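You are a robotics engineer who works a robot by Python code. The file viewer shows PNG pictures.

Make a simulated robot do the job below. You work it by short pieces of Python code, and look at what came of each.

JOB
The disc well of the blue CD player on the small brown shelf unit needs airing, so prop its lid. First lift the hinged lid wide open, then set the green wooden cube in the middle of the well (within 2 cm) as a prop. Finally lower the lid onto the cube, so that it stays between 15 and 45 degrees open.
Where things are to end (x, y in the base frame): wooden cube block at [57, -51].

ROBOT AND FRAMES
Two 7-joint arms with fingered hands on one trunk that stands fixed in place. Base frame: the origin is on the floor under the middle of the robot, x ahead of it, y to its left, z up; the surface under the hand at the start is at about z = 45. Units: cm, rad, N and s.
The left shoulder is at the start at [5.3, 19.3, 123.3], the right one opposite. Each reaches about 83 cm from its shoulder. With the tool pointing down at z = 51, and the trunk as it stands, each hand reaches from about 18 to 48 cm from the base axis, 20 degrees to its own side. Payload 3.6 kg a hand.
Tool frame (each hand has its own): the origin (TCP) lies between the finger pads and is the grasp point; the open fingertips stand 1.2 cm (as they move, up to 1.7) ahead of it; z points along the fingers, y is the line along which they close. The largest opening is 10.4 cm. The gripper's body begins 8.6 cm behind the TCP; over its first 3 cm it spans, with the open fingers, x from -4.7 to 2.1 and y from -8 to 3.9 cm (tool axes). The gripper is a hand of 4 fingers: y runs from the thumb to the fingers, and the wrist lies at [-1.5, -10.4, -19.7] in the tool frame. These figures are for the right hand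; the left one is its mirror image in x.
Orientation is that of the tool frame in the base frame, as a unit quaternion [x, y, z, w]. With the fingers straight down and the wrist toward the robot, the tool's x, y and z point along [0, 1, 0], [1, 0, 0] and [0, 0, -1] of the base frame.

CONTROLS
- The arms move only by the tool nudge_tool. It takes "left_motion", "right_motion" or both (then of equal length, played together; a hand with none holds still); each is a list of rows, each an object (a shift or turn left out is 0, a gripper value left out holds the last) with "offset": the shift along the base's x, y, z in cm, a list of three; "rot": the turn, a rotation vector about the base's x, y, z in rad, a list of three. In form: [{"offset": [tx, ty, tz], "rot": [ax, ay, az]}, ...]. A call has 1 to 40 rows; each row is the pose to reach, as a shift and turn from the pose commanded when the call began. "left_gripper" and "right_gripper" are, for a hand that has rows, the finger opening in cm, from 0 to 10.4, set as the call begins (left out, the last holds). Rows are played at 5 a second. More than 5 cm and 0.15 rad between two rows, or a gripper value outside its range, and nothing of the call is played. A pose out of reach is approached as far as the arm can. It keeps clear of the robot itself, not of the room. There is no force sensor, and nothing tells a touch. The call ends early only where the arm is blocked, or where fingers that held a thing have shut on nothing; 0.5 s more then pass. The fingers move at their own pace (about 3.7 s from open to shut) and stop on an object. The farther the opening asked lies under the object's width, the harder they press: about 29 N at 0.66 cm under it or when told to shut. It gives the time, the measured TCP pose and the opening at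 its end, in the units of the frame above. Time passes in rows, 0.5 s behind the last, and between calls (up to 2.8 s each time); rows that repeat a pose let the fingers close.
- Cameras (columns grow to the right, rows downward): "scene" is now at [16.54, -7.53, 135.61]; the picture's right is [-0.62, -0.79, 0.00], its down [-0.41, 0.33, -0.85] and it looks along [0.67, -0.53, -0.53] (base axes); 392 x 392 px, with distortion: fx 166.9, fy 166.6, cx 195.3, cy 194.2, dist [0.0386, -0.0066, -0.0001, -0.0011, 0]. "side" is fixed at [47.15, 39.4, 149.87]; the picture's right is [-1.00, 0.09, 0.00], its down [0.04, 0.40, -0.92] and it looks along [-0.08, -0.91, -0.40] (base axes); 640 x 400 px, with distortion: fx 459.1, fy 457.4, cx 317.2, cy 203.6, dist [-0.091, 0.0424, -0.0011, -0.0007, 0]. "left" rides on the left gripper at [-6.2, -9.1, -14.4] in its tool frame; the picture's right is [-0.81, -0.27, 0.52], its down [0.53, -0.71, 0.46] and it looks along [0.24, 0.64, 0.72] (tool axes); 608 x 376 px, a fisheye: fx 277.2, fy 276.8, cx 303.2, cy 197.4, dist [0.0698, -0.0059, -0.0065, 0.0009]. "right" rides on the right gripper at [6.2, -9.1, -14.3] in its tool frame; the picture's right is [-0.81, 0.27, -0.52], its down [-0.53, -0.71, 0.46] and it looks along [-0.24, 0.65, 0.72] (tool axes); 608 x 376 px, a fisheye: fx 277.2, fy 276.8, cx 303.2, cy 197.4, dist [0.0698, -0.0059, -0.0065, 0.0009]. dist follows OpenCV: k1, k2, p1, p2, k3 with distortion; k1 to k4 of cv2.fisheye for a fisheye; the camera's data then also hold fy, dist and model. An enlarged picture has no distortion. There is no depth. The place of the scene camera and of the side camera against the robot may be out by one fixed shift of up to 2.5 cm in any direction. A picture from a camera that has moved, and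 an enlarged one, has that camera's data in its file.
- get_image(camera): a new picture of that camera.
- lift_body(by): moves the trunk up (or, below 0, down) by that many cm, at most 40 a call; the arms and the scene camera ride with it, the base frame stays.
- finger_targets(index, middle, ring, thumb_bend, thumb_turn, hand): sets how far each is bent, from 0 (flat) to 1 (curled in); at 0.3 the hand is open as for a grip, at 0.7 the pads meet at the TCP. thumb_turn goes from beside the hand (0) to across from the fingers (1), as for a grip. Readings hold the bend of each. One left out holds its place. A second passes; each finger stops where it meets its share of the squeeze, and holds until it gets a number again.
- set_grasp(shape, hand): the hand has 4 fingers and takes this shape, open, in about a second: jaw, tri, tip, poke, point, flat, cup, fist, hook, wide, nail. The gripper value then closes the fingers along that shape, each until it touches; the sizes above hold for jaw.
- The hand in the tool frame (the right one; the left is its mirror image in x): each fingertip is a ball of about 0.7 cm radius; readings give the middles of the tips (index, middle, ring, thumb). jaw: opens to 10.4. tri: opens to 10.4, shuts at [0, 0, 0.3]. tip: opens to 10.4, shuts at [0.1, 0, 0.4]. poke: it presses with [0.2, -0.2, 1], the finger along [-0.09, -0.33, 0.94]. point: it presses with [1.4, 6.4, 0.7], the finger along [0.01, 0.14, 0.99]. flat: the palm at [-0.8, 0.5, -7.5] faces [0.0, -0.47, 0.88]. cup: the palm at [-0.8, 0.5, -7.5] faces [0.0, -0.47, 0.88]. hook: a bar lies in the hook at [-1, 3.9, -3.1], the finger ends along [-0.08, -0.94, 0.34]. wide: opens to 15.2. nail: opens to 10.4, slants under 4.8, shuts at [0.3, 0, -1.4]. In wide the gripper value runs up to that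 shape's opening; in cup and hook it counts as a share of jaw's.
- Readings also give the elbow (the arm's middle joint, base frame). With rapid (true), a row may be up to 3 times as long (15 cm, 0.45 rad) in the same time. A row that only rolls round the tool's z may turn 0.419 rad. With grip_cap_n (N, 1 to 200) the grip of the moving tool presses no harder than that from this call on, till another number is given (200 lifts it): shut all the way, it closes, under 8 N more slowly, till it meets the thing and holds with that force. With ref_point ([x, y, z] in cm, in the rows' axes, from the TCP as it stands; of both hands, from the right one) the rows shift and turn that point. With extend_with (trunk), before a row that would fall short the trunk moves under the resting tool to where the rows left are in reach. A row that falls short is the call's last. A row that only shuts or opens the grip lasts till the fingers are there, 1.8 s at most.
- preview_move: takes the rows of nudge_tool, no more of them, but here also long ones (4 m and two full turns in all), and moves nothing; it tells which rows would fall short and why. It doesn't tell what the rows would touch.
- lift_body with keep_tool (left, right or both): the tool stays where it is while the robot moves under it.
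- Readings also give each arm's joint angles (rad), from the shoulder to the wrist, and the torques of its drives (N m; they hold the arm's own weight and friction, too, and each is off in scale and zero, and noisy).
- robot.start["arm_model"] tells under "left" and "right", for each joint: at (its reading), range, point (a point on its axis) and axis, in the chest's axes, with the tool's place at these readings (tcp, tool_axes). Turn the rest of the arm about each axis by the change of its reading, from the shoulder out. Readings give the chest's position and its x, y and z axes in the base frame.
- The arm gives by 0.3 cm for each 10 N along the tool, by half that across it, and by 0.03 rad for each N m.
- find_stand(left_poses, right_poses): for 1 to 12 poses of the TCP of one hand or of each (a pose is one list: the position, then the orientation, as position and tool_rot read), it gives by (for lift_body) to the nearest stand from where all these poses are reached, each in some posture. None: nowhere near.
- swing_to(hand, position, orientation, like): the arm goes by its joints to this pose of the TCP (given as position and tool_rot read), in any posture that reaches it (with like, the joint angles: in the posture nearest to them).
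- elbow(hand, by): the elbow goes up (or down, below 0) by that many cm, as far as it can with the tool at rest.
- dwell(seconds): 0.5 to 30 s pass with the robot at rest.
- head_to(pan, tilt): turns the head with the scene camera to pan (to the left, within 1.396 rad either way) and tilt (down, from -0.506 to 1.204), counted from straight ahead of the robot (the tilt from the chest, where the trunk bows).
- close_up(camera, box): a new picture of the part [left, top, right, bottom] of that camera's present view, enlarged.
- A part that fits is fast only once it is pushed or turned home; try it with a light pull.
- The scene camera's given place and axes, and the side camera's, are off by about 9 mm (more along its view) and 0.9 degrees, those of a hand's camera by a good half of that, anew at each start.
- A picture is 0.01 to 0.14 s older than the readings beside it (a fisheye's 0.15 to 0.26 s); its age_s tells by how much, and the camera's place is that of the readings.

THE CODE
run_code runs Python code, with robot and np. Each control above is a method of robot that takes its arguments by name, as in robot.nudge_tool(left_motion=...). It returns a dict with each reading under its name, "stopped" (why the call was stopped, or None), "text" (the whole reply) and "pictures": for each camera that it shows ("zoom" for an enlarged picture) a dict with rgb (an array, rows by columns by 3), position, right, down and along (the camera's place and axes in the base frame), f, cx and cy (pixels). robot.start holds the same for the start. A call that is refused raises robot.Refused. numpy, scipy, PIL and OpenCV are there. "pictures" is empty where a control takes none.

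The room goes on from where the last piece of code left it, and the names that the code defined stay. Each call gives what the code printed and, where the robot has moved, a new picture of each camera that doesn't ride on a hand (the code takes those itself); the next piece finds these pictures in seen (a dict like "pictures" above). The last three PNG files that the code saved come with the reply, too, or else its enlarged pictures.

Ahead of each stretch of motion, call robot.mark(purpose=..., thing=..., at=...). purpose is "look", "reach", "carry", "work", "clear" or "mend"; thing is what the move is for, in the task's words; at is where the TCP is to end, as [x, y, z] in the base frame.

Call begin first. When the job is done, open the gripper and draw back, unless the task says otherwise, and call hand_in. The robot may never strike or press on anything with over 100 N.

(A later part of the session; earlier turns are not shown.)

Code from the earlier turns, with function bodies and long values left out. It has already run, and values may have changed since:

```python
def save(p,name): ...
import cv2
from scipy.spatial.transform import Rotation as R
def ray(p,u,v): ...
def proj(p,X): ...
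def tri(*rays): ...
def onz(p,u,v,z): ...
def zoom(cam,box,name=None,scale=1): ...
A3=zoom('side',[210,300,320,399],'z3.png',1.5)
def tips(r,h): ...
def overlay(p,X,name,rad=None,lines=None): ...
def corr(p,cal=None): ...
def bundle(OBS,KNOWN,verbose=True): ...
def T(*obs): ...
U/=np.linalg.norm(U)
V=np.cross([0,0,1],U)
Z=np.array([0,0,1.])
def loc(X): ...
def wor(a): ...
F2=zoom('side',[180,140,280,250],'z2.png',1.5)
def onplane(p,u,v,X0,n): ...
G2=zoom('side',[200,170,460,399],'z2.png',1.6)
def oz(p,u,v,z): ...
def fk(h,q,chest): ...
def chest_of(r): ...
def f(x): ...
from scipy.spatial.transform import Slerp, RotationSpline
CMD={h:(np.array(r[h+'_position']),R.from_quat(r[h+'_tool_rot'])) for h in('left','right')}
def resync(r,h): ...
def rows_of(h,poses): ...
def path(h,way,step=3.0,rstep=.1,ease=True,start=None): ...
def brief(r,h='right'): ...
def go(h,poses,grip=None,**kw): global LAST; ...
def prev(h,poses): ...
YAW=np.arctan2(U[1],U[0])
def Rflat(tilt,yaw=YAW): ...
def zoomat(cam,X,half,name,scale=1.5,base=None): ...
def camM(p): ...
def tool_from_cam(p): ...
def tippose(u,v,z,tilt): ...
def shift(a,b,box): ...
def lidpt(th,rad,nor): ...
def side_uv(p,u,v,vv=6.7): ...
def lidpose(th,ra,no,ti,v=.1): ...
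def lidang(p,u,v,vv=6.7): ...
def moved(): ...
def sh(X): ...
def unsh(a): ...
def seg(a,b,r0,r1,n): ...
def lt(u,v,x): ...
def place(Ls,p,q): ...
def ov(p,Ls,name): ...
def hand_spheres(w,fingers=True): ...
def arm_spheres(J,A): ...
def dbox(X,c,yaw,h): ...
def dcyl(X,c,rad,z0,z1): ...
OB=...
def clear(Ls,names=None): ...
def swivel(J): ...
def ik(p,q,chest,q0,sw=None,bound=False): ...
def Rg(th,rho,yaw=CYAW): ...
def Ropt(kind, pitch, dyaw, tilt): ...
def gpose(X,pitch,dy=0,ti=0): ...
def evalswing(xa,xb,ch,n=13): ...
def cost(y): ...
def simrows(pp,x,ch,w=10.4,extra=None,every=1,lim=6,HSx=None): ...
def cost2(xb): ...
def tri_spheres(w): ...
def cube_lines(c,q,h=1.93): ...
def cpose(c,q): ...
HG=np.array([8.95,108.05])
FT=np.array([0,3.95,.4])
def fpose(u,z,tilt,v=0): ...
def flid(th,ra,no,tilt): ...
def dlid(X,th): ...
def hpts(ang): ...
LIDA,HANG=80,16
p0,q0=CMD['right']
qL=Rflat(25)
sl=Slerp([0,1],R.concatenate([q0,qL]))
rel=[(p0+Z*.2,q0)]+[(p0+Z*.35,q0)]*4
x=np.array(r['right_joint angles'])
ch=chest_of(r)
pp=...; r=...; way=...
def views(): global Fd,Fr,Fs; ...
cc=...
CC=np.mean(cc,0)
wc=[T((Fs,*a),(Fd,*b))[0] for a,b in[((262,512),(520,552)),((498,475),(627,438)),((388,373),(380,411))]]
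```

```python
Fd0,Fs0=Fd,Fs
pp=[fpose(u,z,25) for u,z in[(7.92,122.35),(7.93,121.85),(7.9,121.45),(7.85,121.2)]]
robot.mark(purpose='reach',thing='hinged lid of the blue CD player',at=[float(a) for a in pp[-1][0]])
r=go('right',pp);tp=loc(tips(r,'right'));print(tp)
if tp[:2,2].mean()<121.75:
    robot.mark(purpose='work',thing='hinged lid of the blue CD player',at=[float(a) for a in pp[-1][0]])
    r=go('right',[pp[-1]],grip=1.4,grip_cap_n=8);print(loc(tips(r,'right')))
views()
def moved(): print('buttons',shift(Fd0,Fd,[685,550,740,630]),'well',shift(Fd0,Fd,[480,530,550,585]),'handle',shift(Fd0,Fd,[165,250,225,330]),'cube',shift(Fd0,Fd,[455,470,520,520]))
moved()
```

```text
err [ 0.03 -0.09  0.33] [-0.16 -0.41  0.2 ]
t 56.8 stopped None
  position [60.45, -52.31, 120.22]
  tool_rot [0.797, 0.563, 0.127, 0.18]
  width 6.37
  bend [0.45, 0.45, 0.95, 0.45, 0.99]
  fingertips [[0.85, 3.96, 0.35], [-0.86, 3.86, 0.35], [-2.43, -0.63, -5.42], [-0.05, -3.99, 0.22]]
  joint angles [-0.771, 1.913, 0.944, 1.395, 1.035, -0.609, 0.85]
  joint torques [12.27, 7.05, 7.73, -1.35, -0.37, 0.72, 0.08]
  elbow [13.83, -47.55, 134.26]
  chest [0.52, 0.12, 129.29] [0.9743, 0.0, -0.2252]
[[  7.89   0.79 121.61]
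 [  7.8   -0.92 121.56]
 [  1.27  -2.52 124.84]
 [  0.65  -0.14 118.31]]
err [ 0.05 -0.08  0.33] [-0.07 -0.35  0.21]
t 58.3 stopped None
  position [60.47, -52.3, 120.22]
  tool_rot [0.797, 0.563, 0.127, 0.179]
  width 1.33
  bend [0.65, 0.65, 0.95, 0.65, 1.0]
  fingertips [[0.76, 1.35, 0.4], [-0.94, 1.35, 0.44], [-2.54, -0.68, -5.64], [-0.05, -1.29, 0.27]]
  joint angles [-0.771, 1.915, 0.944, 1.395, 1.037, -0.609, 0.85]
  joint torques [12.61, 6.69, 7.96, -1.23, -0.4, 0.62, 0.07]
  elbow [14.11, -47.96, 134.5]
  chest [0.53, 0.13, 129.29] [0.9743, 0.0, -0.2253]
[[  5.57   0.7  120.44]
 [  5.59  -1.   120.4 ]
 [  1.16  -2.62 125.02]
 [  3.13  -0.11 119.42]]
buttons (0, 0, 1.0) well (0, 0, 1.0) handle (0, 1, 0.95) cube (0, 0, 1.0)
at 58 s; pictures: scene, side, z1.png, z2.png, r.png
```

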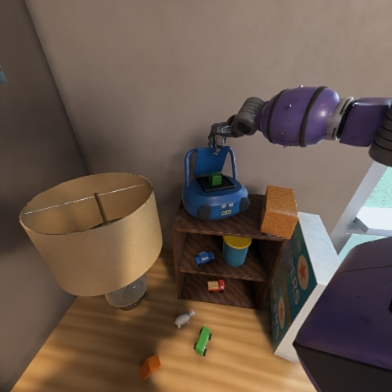

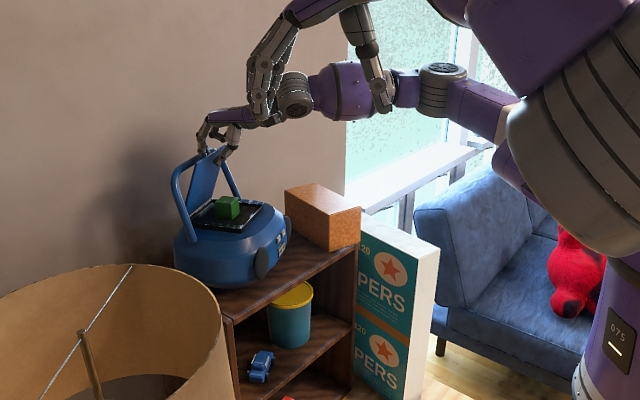

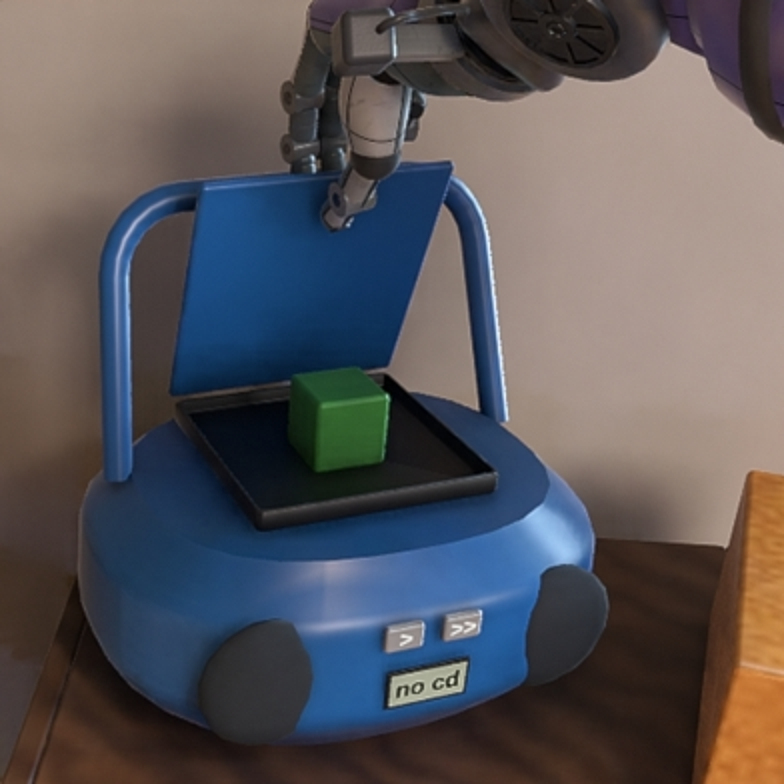

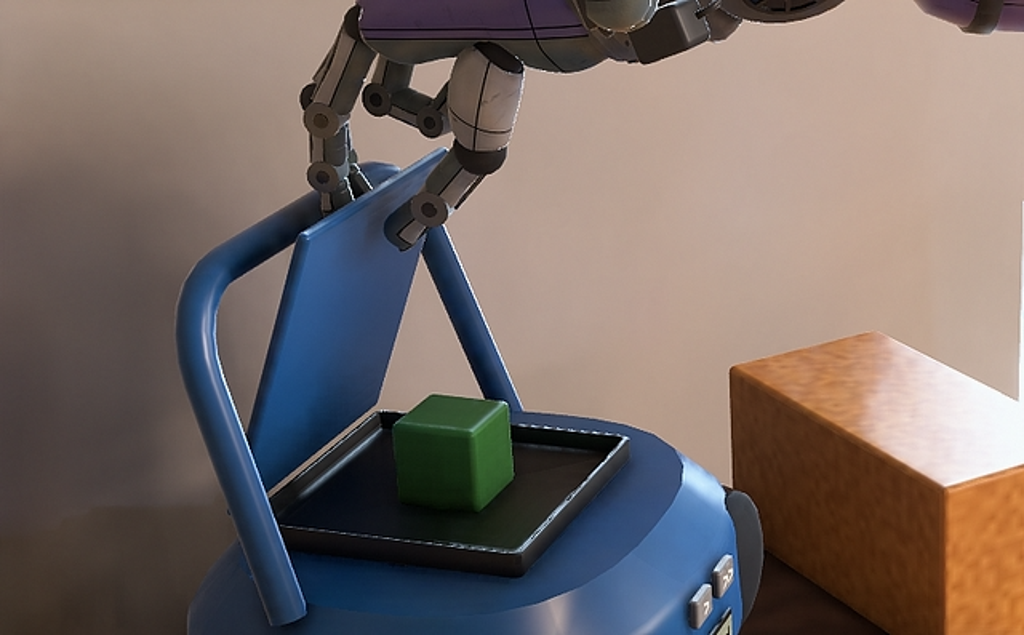

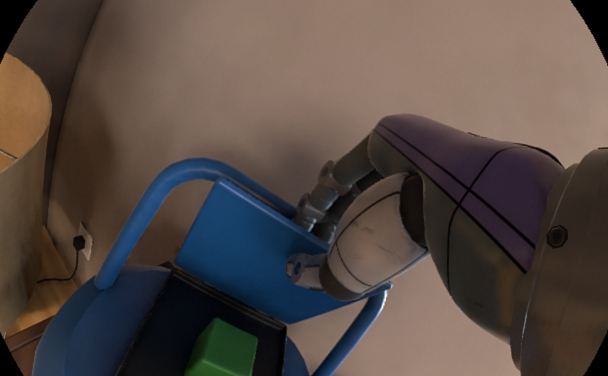

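```python
print(lidang(Fd,303,235))
PC=np.array([0,0,.35])
def plid(th,ra,tilt):
    q=Rflat(tilt);a=lidpt(th,ra,0);return wor([a[0],0,a[1]])-q.apply(PC),q
w=loc(CMD['right'][0]+CMD['right'][1].apply(PC))[[0,2]]-HG;print(np.degrees(np.arctan2(w[1],-w[0])),np.linalg.norm(w))
way=[plid(th,12.5,np.interp(th,[31,68],[52,25])) for th in(62,55,48,41,35,31)]
pp=path('right',way,step=.8,rstep=.045)
x=np.array(r['right_joint angles']);ch=chest_of(r);LIDA=0
xe=simrows(pp,x,ch,HSx=tri_spheres(1.4),lim=8,every=3)
if 'every row is in reach' in prev('right',pp):
    robot.mark(purpose='work',thing='hinged lid of the blue CD player',at=[float(a) for a in pp[-1][0]])
    r=go('right',pp);print(loc(tips(r,'right')))
views();moved()
X1=zoom('side',[188,178,262,224],'z3.png',1.6);X1['cam']='side'
```

```text
(69.3, 14.04)
67.81114805173779 12.447807007547983
0 [ 60.23 -52.15 119.82] [-0.78  1.9   0.94  1.41  1.   -0.61  0.88] 100 {'handle': 1.0, 'cube': 7.2}
3 [ 58.78 -51.63 119.09] [-0.81  1.8   0.98  1.57  0.7  -0.6   1.11] 98 {'handle': 2.5, 'cube': 6.3}
6 [ 57.14 -51.04 117.83] [-0.9   1.7   1.01  1.71  0.31 -0.6   1.42] 97 {'lid': 7.5, 'handle': 4.5, 'cube': 5.0}
9 [ 55.71 -50.53 116.31] [-0.99  1.64  1.01  1.8  -0.1  -0.63  1.76] 99 {'player': 7.2, 'lid': 5.9, 'handle': 6.3, 'cube': 3.5}
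12 [ 54.74 -50.18 114.89] [-1.07  1.62  0.97  1.84 -0.41 -0.72  2.03] 103 {'player': 5.7, 'lid': 4.4, 'handle': 7.8, 'cube': 2.6}
13 [ 54.64 -50.14 114.7 ] [-1.08  1.62  0.97  1.84 -0.45 -0.73  2.06] 104 {'player': 5.5, 'lid': 4.2, 'cube': 2.5}
every row is in reach
right fingertips at the last pose, as now bent (base frame): [[56.0, -49.8, 115.8], [55.4, -51.4, 115.7], [49.3, -50.8, 117.8], [54.1, -49.9, 113.7]]
err [0.03 0.12 0.26] [ 0.22 -0.14  0.28]
t 61.5 stopped None
  position [54.67, -50.02, 114.96]
  tool_rot [0.734, 0.518, 0.255, 0.357]
  width 1.44
  bend [0.64, 0.64, 0.95, 0.64, 1.0]
  fingertips [[0.83, 1.4, 0.47], [-0.87, 1.29, 0.44], [-2.54, -0.64, -5.5], [0.01, -1.55, 0.4]]
  joint angles [-0.915, 1.634, 0.789, 1.838, -0.454, -0.737, 2.086]
  joint torques [9.34, 4.98, 8.07, 0.25, -0.53, -0.42, 0.03]
  elbow [7.03, -50.13, 128.69]
  chest [0.53, 0.07, 129.4] [0.9745, 0.0, -0.2245]
[[ -0.82   0.96 115.78]
 [ -0.91  -0.74 115.7 ]
 [ -6.77  -2.45 117.83]
 [ -2.69   0.14 113.49]]
buttons (0, 0, 0.99) well (0, 0, 0.99) handle (0, 0, 0.77) cube (0, 0, 0.99)
at 62 s; pictures: scene, side, z2.png, r.png, z3.png
```

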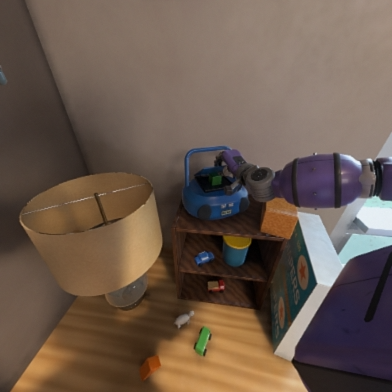

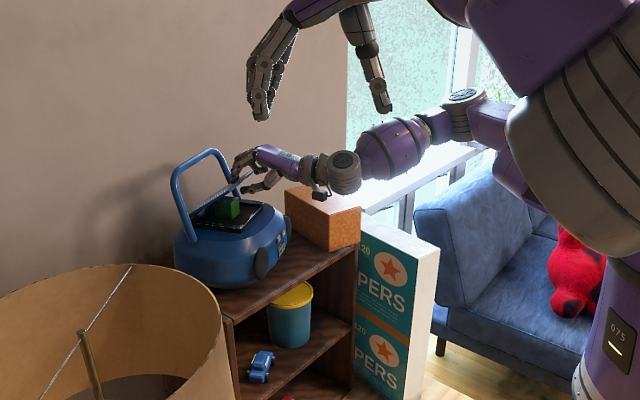

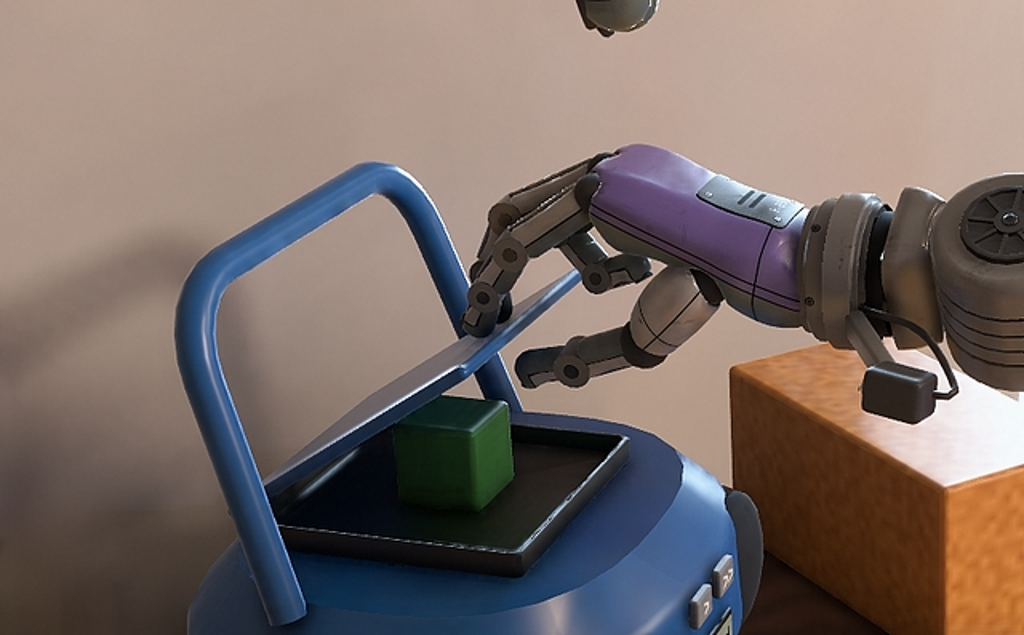

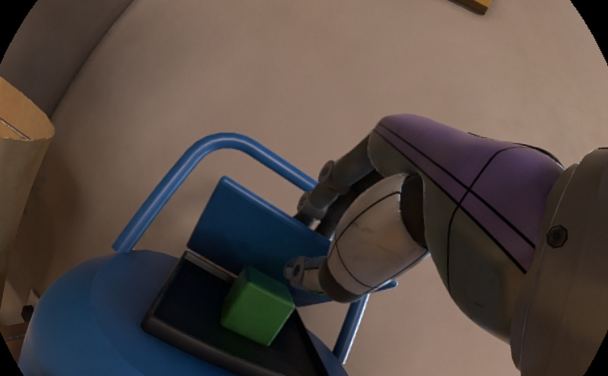

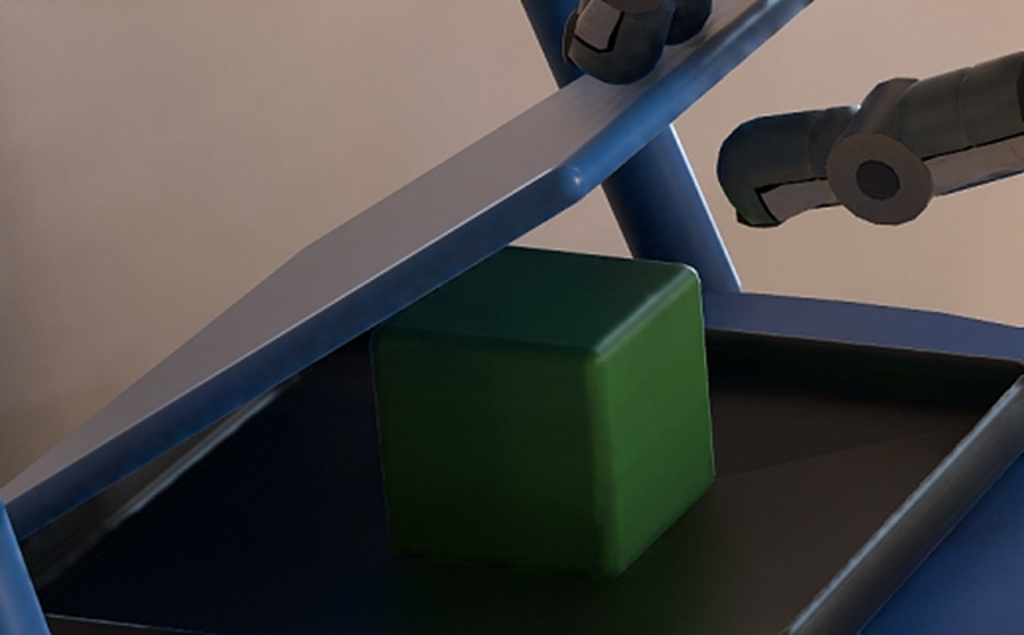

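```python
print(lidang(X1,573,183))
pp=[plid(th,12.5,52) for th in(30,29,28.1,27.5)]
robot.mark(purpose='work',thing='hinged lid of the blue CD player',at=[float(a) for a in pp[-1][0]])
r=go('right',pp);print(loc(tips(r,'right')))
X2=zoom('side',[188,178,262,224],'z3.png',1.6);X2['cam']='side'
s_=shift(X1,X2,[530,150,600,215]);print('lid',s_,lidang(X2,573+s_[0],183+s_[1]),'thumb',shift(X1,X2,[820,120,940,230]),'cube',shift(X1,X2,[560,420,730,590]))
Y2=zoom('right',[170,190,350,370],'z2.png',1.4);Y2['cam']='right'
```

```text
(34.0, 13.96)
err [ 0.03 -0.03  0.27] [ 0.22 -0.14  0.28]
t 62.8 stopped None
  position [54.32, -50.05, 114.31]
  tool_rot [0.734, 0.518, 0.255, 0.357]
  width 1.44
  bend [0.64, 0.64, 0.95, 0.64, 1.0]
  fingertips [[0.83, 1.4, 0.47], [-0.91, 1.5, 0.42], [-2.54, -0.64, -5.5], [0.01, -1.55, 0.4]]
  joint angles [-0.925, 1.63, 0.777, 1.845, -0.48, -0.752, 2.108]
  joint torques [8.3, 5.25, 7.51, -0.03, -0.48, -0.42, 0.04]
  elbow [6.88, -50.4, 128.73]
  chest [0.52, 0.07, 129.4] [0.9745, 0.0, -0.2244]
[[ -1.14   0.81 115.13]
 [ -1.11  -0.93 115.23]
 [ -7.09  -2.59 117.18]
 [ -3.01  -0.01 112.84]]
lid (211, -108, 0.75) (33.1, 17.87) thumb (27, 45, 0.99) cube (1, 0, 0.99)
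at 63 s; pictures: scene, side, z3.png, z2.png
```

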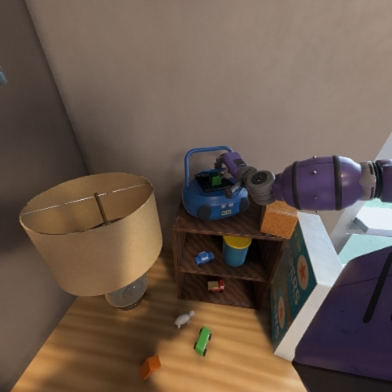

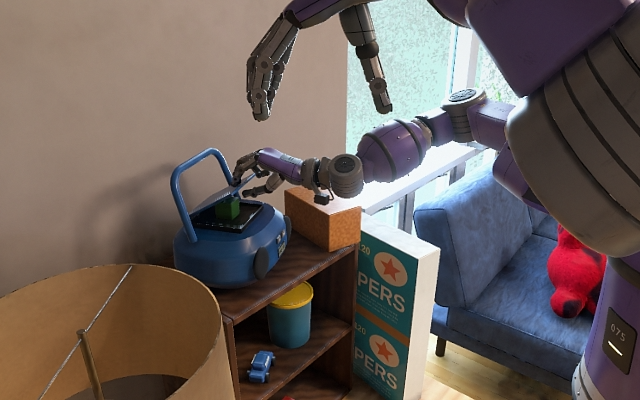

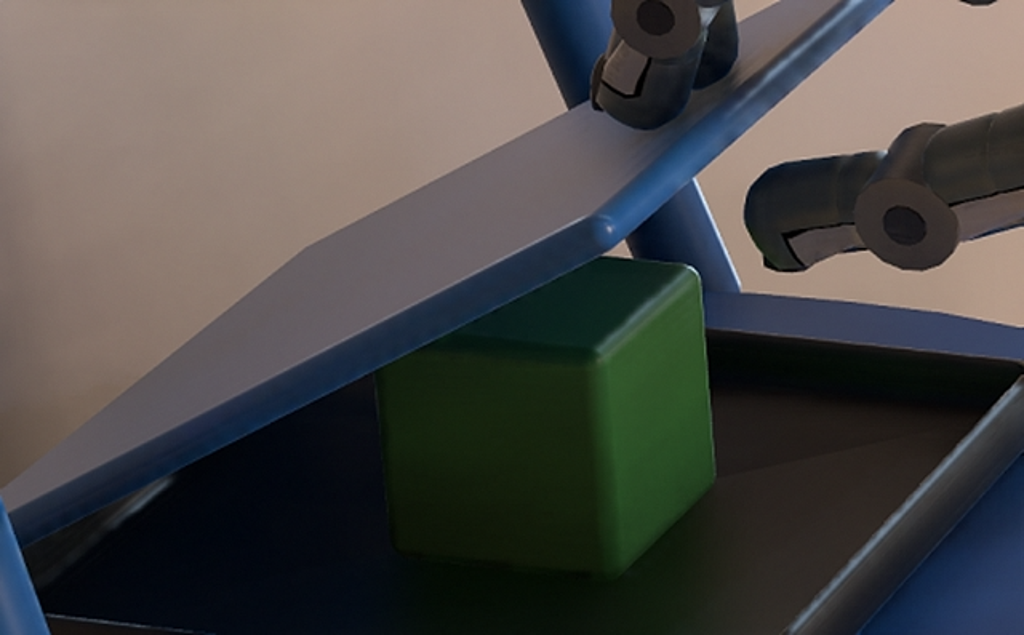

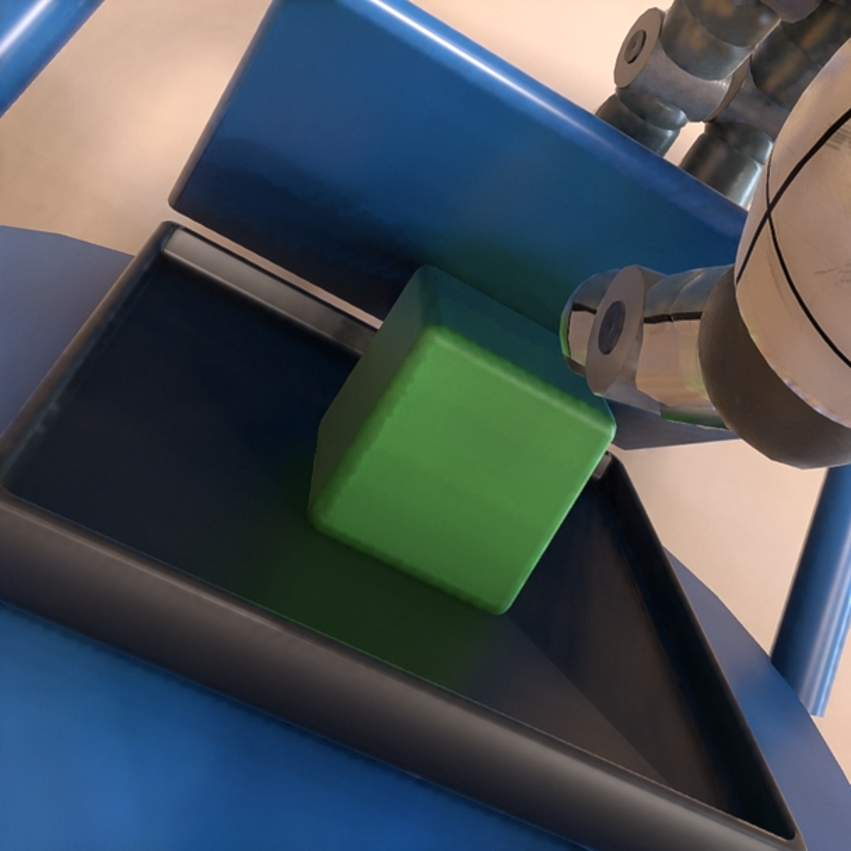

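```python
print(lidang(X2,603,233))
pp=[plid(26.8,12.5,52)]
r=go('right',pp);print(loc(tips(r,'right')))
X3=zoom('side',[188,178,262,224],'z3.png',1.6);X3['cam']='side'
def shiftl(a,b,box,m=40):
    x0,y0,x1,y1=box
    A=cv2.cvtColor(a['rgb'],cv2.COLOR_RGB2GRAY);B=cv2.cvtColor(b['rgb'],cv2.COLOR_RGB2GRAY)
    X0,Y0=max(0,x0-m),max(0,y0-m)
    mm=cv2.matchTemplate(B[Y0:y1+m,X0:x1+m],A[y0:y1,x0:x1],cv2.TM_CCOEFF_NORMED);_,s,_,l=cv2.minMaxLoc(mm);return l[0]+X0-x0,l[1]+Y0-y0,round(s,2)
print('lid',shiftl(X2,X3,[560,195,625,250]),'thumb',shiftl(X2,X3,[850,165,970,275]),'cube',shiftl(X2,X3,[560,420,730,590]))
```

```text
(30.5, 13.91)
err [0.11 0.22 0.21] [ 0.17 -0.24  0.16]
t 63.3 stopped None
  position [54.33, -49.77, 114.11]
  tool_rot [0.734, 0.517, 0.255, 0.358]
  width 1.65
  bend [0.64, 0.64, 0.95, 0.64, 1.0]
  fingertips [[0.91, 1.55, 0.43], [-0.91, 1.5, 0.42], [-2.54, -0.64, -5.5], [0.01, -1.55, 0.4]]
  joint angles [-0.927, 1.634, 0.775, 1.848, -0.48, -0.757, 2.11]
  joint torques [7.58, 5.52, 7.13, 0.31, -0.42, -0.34, 0.07]
  elbow [7.11, -50.33, 128.88]
  chest [0.52, 0.07, 129.4] [0.9745, 0.0, -0.2244]
[[ -1.17   1.16 115.07]
 [ -1.2   -0.66 115.03]
 [ -7.18  -2.32 116.97]
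 [ -3.09   0.26 112.64]]
lid (0, 1, 0.99) thumb (1, 8, 0.99) cube (0, 0, 1.0)
at 63 s; pictures: scene, side, z3.png
```

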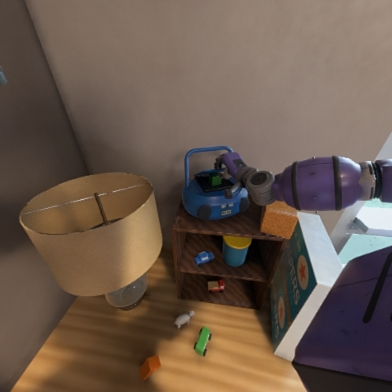

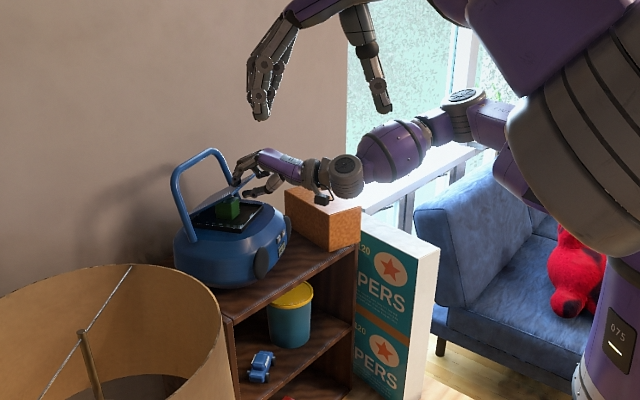

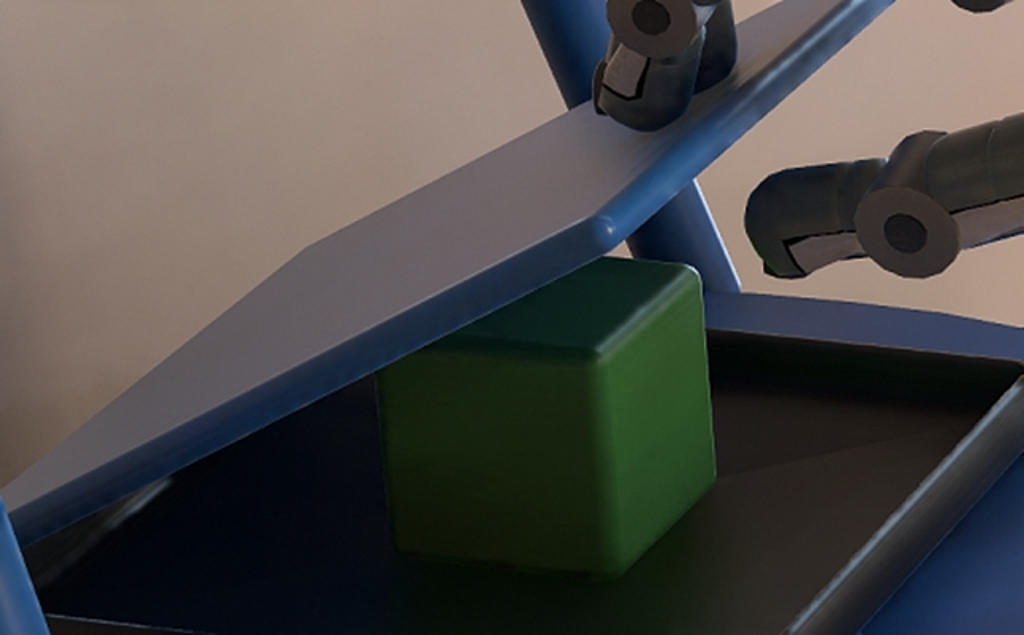

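```python
for n,(p,a,b) in {'orig':(F2,(331,550),(315,270)),'now':(Fd,(286,610),(205,395))}.items():
    A_,B_=side_uv(p,*a,11.2),side_uv(p,*b,11.2);print(n,A_,B_,np.degrees(np.arctan2(B_[0]-A_[0],B_[2]-A_[2])))
print('bar orig',loc(oz(F2,430,103,120.15)),'bar now',loc(oz(Fd,295,222,119.6)))
p0,q0=CMD['right'];rad=U*-np.cos(np.radians(30))+Z*np.sin(np.radians(30));nor=U*.5+Z*.866
rel=[(p0+nor*.25,q0),(p0+nor*.45+rad*.2,q0),(p0+nor*.6+rad*.9,q0),(p0+nor*.8+rad*2,q0)]
way=[(p0+rad*4.3+nor*2.2,Rflat(49)),(p0+rad*5.6+nor*6,Rflat(39)),fpose(5.5,123.2,23),fpose(9.5,122.6,16),fpose(10.3,121,15),fpose(10.2,119.1,15)]
pp=path('right',way,step=1.7,rstep=.08,start=rel[-1],ease=False)
x=np.array(r['right_joint angles']);ch=chest_of(r);LIDA=30.4
xe=simrows(rel+pp,x,ch,HSx=tri_spheres(6.4),lim=4)
prev('right',rel+pp)
```

```text
orig [  1.98  11.2  106.27] [  1.38  11.2  117.46] -3.0804123158901486
now [  4.04  11.2  106.37] [  6.5  11.2 115.7] 14.77893123074422
bar orig [  2.01   0.18 120.15] bar now [  7.72   0.8  119.6 ]
0 [ 54.34 -50.04 114.12] [-0.93  1.63  0.78  1.84 -0.48 -0.75  2.11] 105 {'player': 2.9, 'lid': 1.5, 'cube': 3.0}
1 [ 54.27 -50.01 114.39] [-0.92  1.63  0.78  1.85 -0.47 -0.75  2.09] 105 {'player': 3.1, 'lid': 1.8, 'cube': 3.1}
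2 [ 53.77 -49.83 114.87] [-0.9   1.6   0.79  1.88 -0.44 -0.75  2.05] 103 {'player': 3.6, 'lid': 2.5, 'cube': 3.7}
3 [ 52.97 -49.54 115.59] [-0.89  1.56  0.81  1.92 -0.41 -0.74  1.98] 101 {'lid': 2.8}
4 [ 51.97 -49.19 117.05] [-0.86  1.5   0.87  1.98 -0.26 -0.71  1.8 ] 96 {'lid': 3.0}
5 [ 51.78 -49.12 118.69] [-0.84  1.49  0.95  1.99 -0.04 -0.7   1.6 ] 92 {'lid': 3.2}
6 [ 52.05 -49.21 120.8 ] [-0.81  1.5   1.03  1.97  0.25 -0.71  1.35] 89 {}
7 [ 52.49 -49.37 121.9 ] [-0.78  1.54  1.07  1.93  0.46 -0.74  1.18] 87 {}
8 [ 53.54 -49.75 121.96] [-0.76  1.6   1.08  1.85  0.63 -0.76  1.06] 87 {}
9 [ 55.28 -50.37 122.  ] [-0.76  1.69  1.08  1.72  0.8  -0.76  0.96] 89 {'lid': 3.5}
10 [ 57.21 -51.07 122.02] [-0.77  1.8   1.08  1.56  0.97 -0.76  0.84] 92 {'lid': 3.6, 'handle': 3.1}
11 [ 58.92 -51.68 122.02] [-0.79  1.89  1.08  1.41  1.13 -0.76  0.71] 94 {'handle': 1.8}
12 [ 60.68 -52.31 121.98] [-0.83  1.98  1.09  1.25  1.28 -0.76  0.59] 97 {'handle': 1.2}
13 [ 61.97 -52.77 121.83] [-0.88  2.06  1.12  1.1   1.41 -0.77  0.47] 98 {'handle': 1.4}
14 [ 62.56 -52.99 120.16] [-0.93  2.09  1.12  1.05  1.44 -0.75  0.44] 100 {'handle': 0.9}
15 [ 62.47 -52.95 118.46] [-0.95  2.08  1.11  1.07  1.42 -0.71  0.48] 101 {'lid': 3.3, 'handle': 0.6}
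every row is in reach
right fingertips at the last pose, as now bent (base frame): [[64.3, -52.6, 118.7], [63.7, -54.3, 118.7], [59.7, -54.6, 123.8], [61.2, -52.5, 118.0]]
at 63 s; pictures: scene, side
```

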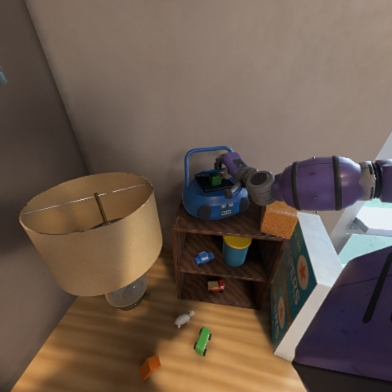

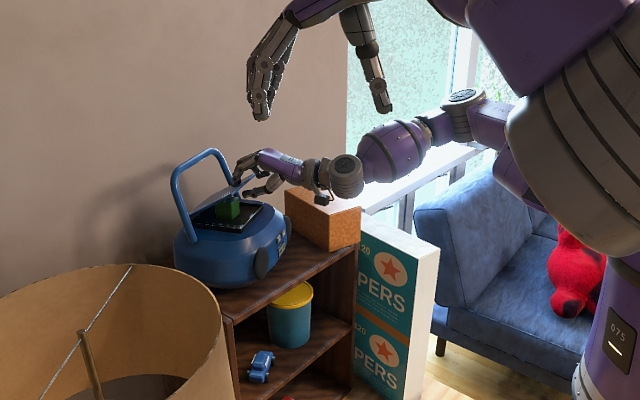

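```python
rel=[(p0+nor*.15,q0),(p0+nor*.3,q0),(p0+nor*.4+rad*.3,q0),(p0+nor*.5+rad*1.1,q0),(p0+nor*.8+rad*2.3,q0),(p0+nor*1.4+rad*3.5,Rflat(51))]
robot.mark(purpose='clear',thing='hinged lid of the blue CD player',at=[float(a) for a in rel[-1][0]])
r=go('right',rel,grip=6.4)
pp=path('right',way[1:],step=1.6,rstep=.08)
robot.mark(purpose='mend',thing='carry handle of the blue CD player',at=[float(a) for a in pp[-1][0]])
r=go('right',pp);print(loc(tips(r,'right')))
views();moved()
X4=zoom('side',[188,178,262,224],'z3.png',1.6);X4['cam']='side'
print('lid',shiftl(X3,X4,[560,195,625,250]),'cube',shiftl(X3,X4,[560,420,730,590]))
```

```text
err [-0.15  0.07  0.44] [-0.07 -0.17  0.14]
t 65.0 stopped None
  position [51.88, -49.14, 117.3]
  tool_rot [0.737, 0.52, 0.249, 0.353]
  width 6.15
  bend [0.46, 0.46, 0.95, 0.48, 1.0]
  fingertips [[0.92, 3.99, 0.4], [-0.82, 3.85, 0.36], [-2.54, -0.64, -5.5], [0.01, -3.97, 0.27]]
  joint angles [-0.84, 1.499, 0.846, 1.983, -0.291, -0.719, 1.822]
  joint torques [7.57, 5.49, 8.25, 0.62, -0.55, -0.17, 0.02]
  elbow [3.36, -50.5, 127.13]
  chest [0.53, 0.08, 129.4] [0.9745, 0.0, -0.2245]
err [-0.    0.22  0.22] [ 0.09 -0.19  0.11]
t 68.3 stopped None
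  position [62.47, -52.73, 118.68]
  tool_rot [0.81, 0.571, 0.077, 0.107]
  width 6.15
  bend [0.46, 0.46, 0.95, 0.48, 1.0]
  fingertips [[0.92, 3.99, 0.4], [-0.82, 3.85, 0.36], [-2.54, -0.64, -5.5], [0.01, -3.97, 0.27]]
  joint angles [-0.888, 2.089, 1.005, 1.082, 1.461, -0.682, 0.492]
  joint torques [14.93, 5.12, 6.81, -1.54, -0.31, 0.83, 0.08]
  elbow [18.98, -44.68, 135.35]
  chest [0.53, 0.06, 129.4] [0.9745, 0.0, -0.2245]
[[ 10.16   1.13 119.34]
 [ 10.02  -0.61 119.34]
 [  4.16  -2.35 123.81]
 [  2.44   0.22 117.38]]
buttons (0, 0, 1.0) well (0, 0, 1.0) handle (0, 0, 0.93) cube (1, 0, 0.99)
lid (0, -1, 0.93) cube (0, 1, 0.99)
at 68 s; pictures: scene, side, z2.png, r.png, z3.png
```

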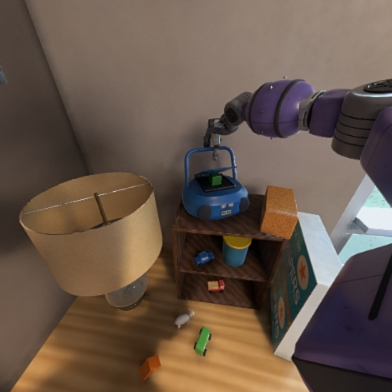

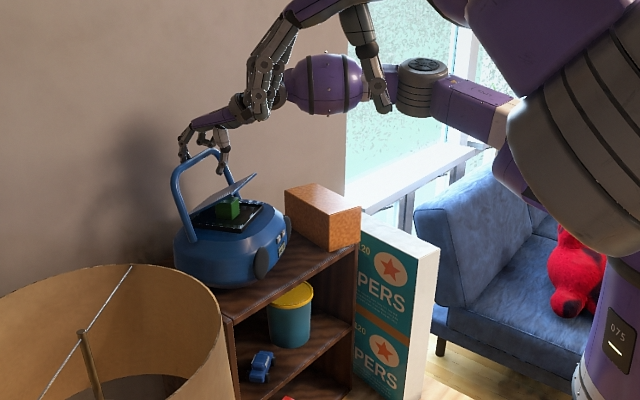

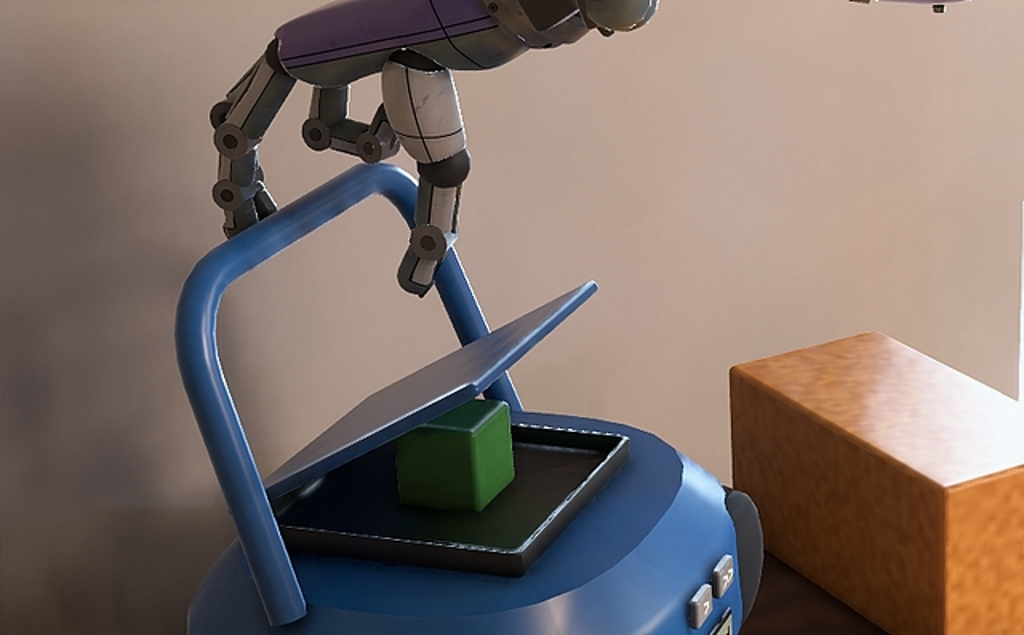

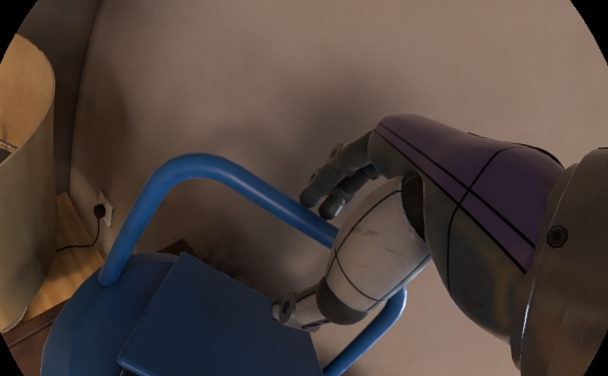

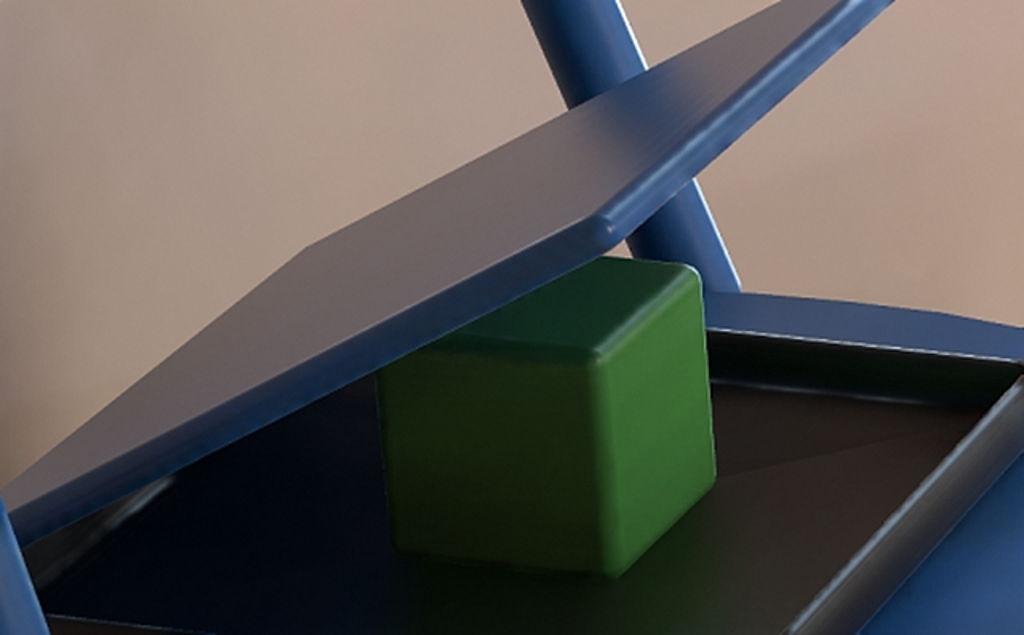

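```python
pp=[fpose(u,z,15) for u,z in[(9.8,119.1),(9.2,119.2),(8.5,119.4),(7.7,119.6),(7.0,119.72),(6.4,119.8),(6.0,119.82),(5.8,119.83)]]
robot.mark(purpose='mend',thing='carry handle of the blue CD player',at=[float(a) for a in pp[-1][0]])
r=go('right',pp);print(loc(tips(r,'right')))
views();moved()
```

```text
err [0.15 0.03 0.22] [ 0.06 -0.35  0.11]
t 70.2 stopped None
  position [58.48, -51.44, 119.41]
  tool_rot [0.81, 0.571, 0.078, 0.108]
  width 6.37
  bend [0.45, 0.45, 0.95, 0.46, 0.99]
  fingertips [[0.92, 3.99, 0.4], [-0.88, 4.04, 0.39], [-2.54, -0.64, -5.5], [0.01, -3.97, 0.27]]
  joint angles [-0.749, 1.937, 0.962, 1.36, 1.281, -0.77, 0.649]
  joint torques [12.57, 6.88, 7.53, -1.24, -0.23, 0.57, 0.03]
  elbow [14.45, -47.62, 135.13]
  chest [0.53, 0.07, 129.4] [0.9745, 0.0, -0.2245]
[[  5.97   1.   120.08]
 [  6.02  -0.8  120.1 ]
 [ -0.05  -2.48 124.54]
 [ -1.74   0.08 118.1 ]]
buttons (0, 0, 0.99) well (0, 0, 1.0) handle (73, 1, 0.74) cube (1, 0, 0.99)
at 70 s; pictures: scene, side, z1.png, z2.png, r.png
```

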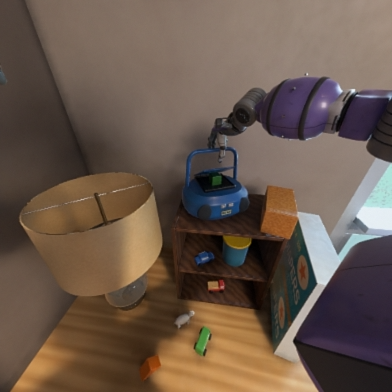

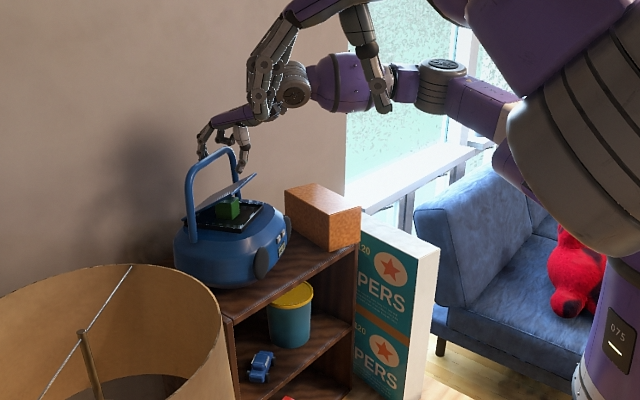

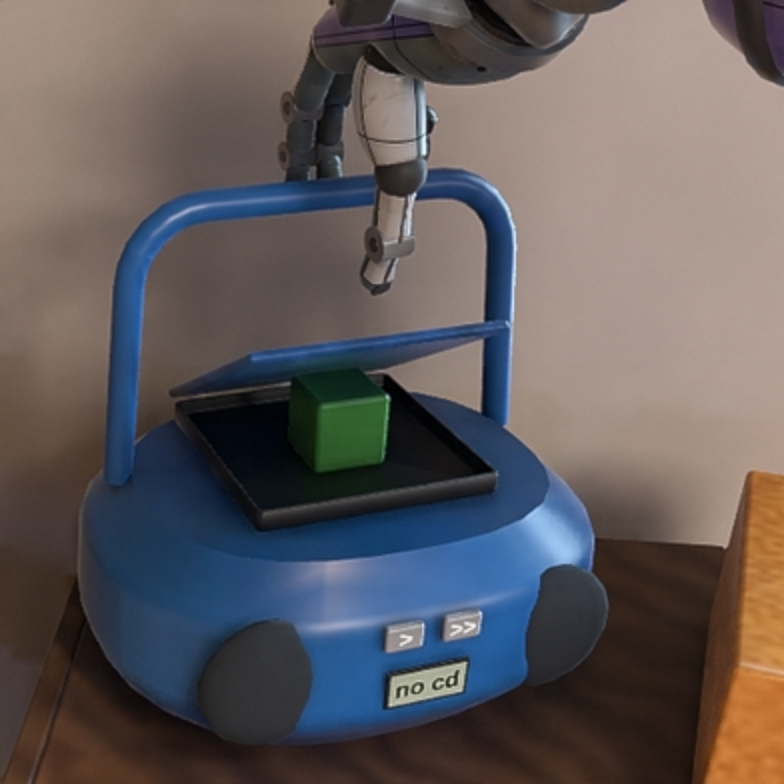

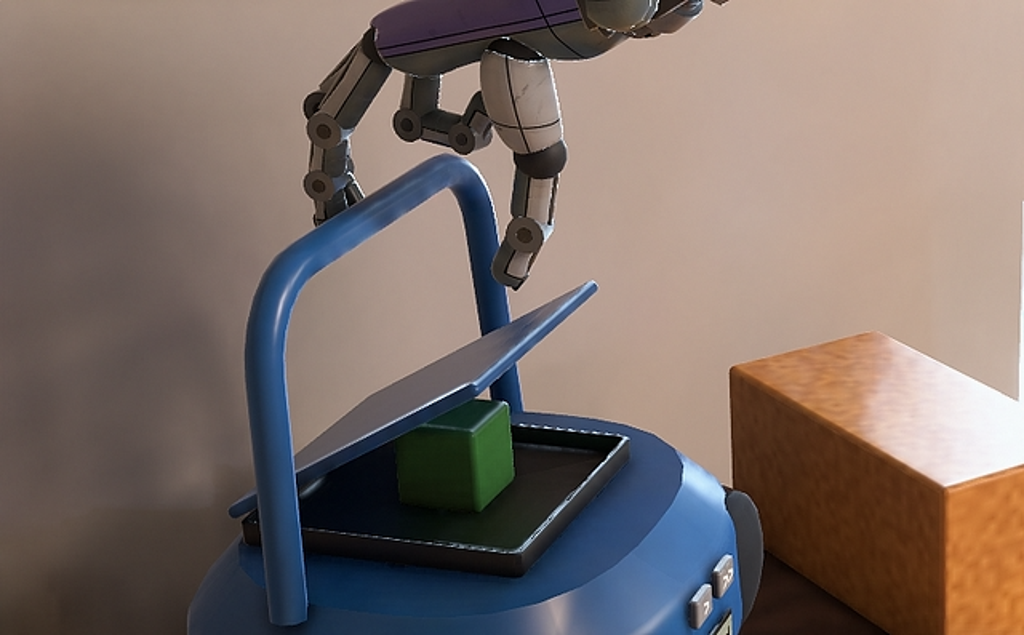

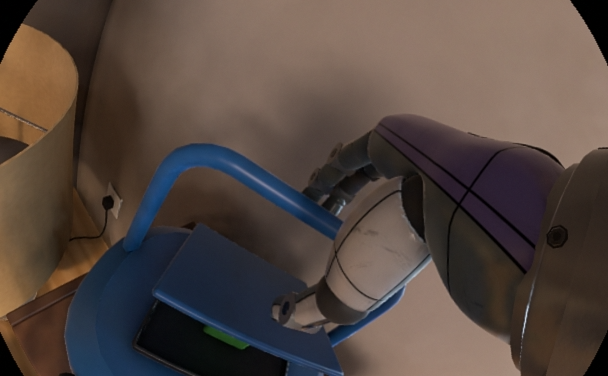

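```python
p0,q0=CMD['right']
rel=[(p0+U*.3+Z*.3,q0),(p0+U*.5+Z*1.2,q0),(p0+U*.4+Z*2.8,q0)]
pp=rel+path('right',[(p0-U*1+Z*5.3,q0),(p0-U*8+Z*8,q0),(p0-U*18+Z*9+V*2,q0)],step=2.6,start=rel[-1])
x=np.array(r['right_joint angles']);ch=chest_of(r);HANG=1
simrows(pp,x,ch,HSx=tri_spheres(10.4),lim=5,every=2)
if 'every row is in reach' in prev('right',pp):
    robot.mark(purpose='clear',thing='blue CD player',at=[float(a) for a in pp[-1][0]])
    r=go('right',pp,grip=10.4,grip_cap_n=200)
views();moved()
X5=zoom('side',[188,178,262,224],None,1);X5=zoom('side',[188,178,262,224],'z3.png',1.6);X5['cam']='side'
s_=shiftl(X4,X5,[560,195,625,250]);print('lid',s_,lidang(X5,603+s_[0],233+s_[1]),'cube',shiftl(X4,X5,[560,420,730,590]))
A3b=zoom('side',[210,300,320,399],'z4.png',1.5)
print('car',shiftl(A3,A3b,[365,295,555,500]),'jar',shiftl(A3,A3b,[500,150,760,295]))
G2b=zoom('side',[200,170,460,399],'z5.png',1.6)
print('box',shiftl(G2,G2b,[470,80,600,230]),'carton',shiftl(G2,G2b,[620,200,815,400]),'lamp',shiftl(G2,G2b,[100,330,230,500]))
```

```text
0 [ 58.61 -51.57 119.49] [-0.76  1.95  0.96  1.33  1.3  -0.77  0.63] 99 {'lid': 1.6, 'handle': 1.6}
2 [ 58.71 -51.6  121.99] [-0.72  1.97  0.98  1.3   1.34 -0.82  0.58] 98 {'lid': 4.0, 'handle': 3.2}
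4 [ 57.76 -51.26 124.05] [-0.67  1.95  1.    1.34  1.34 -0.88  0.57] 95 {'handle': 4.1}
6 [ 54.31 -50.1  126.22] [-0.56  1.86  1.01  1.5   1.28 -1.01  0.61] 89 {}
8 [ 49.8  -48.3  127.37] [-0.46  1.73  1.05  1.71  1.22 -1.16  0.66] 81 {}
10 [ 45.64 -45.98 127.98] [-0.39  1.63  1.1   1.9   1.18 -1.31  0.71] 74 {}
12 [ 42.67 -43.96 128.19] [-0.35  1.56  1.13  2.04  1.18 -1.41  0.75] 70 {}
13 [ 42.06 -43.51 128.19] [-0.35  1.55  1.14  2.07  1.18 -1.43  0.76] 70 {}
every row is in reach
right fingertips at the last pose, as now bent (base frame): [[46.0, -43.9, 129.0], [45.5, -45.7, 129.1], [39.2, -45.1, 133.5], [38.5, -42.2, 127.1]]
err [ 0.05 -0.15  0.2 ] [ 0.06 -0.35  0.11]
t 73.4 stopped None
  position [42.11, -43.66, 128.39]
  tool_rot [0.81, 0.571, 0.078, 0.108]
  width 9.69
  bend [0.3, 0.3, 0.95, 0.35, 0.97]
  fingertips [[0.87, 5.77, 0.32], [-0.83, 5.99, 0.41], [-2.54, -0.64, -5.5], [-0.07, -6.0, 0.15]]
  joint angles [-0.258, 1.546, 1.059, 2.065, 1.178, -1.435, 0.756]
  joint torques [7.25, 10.92, 6.85, -0.74, -0.49, 0.57, 0.12]
  elbow [4.78, -50.67, 129.92]
  chest [0.53, 0.07, 129.4] [0.9745, 0.0, -0.2245]
buttons (0, 0, 0.98) well (0, 0, 0.99) handle (73, 1, 0.78) cube (0, 1, 0.98)
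lid (0, 0, 0.96) (30.5, 13.91) cube (0, 0, 0.99)
car (0, 0, 1.0) jar (0, 0, 1.0)
box (0, 0, 1.0) carton (0, 0, 1.0) lamp (0, 0, 0.99)
at 76 s; pictures: scene, side, z3.png, z4.png, z5.png
```

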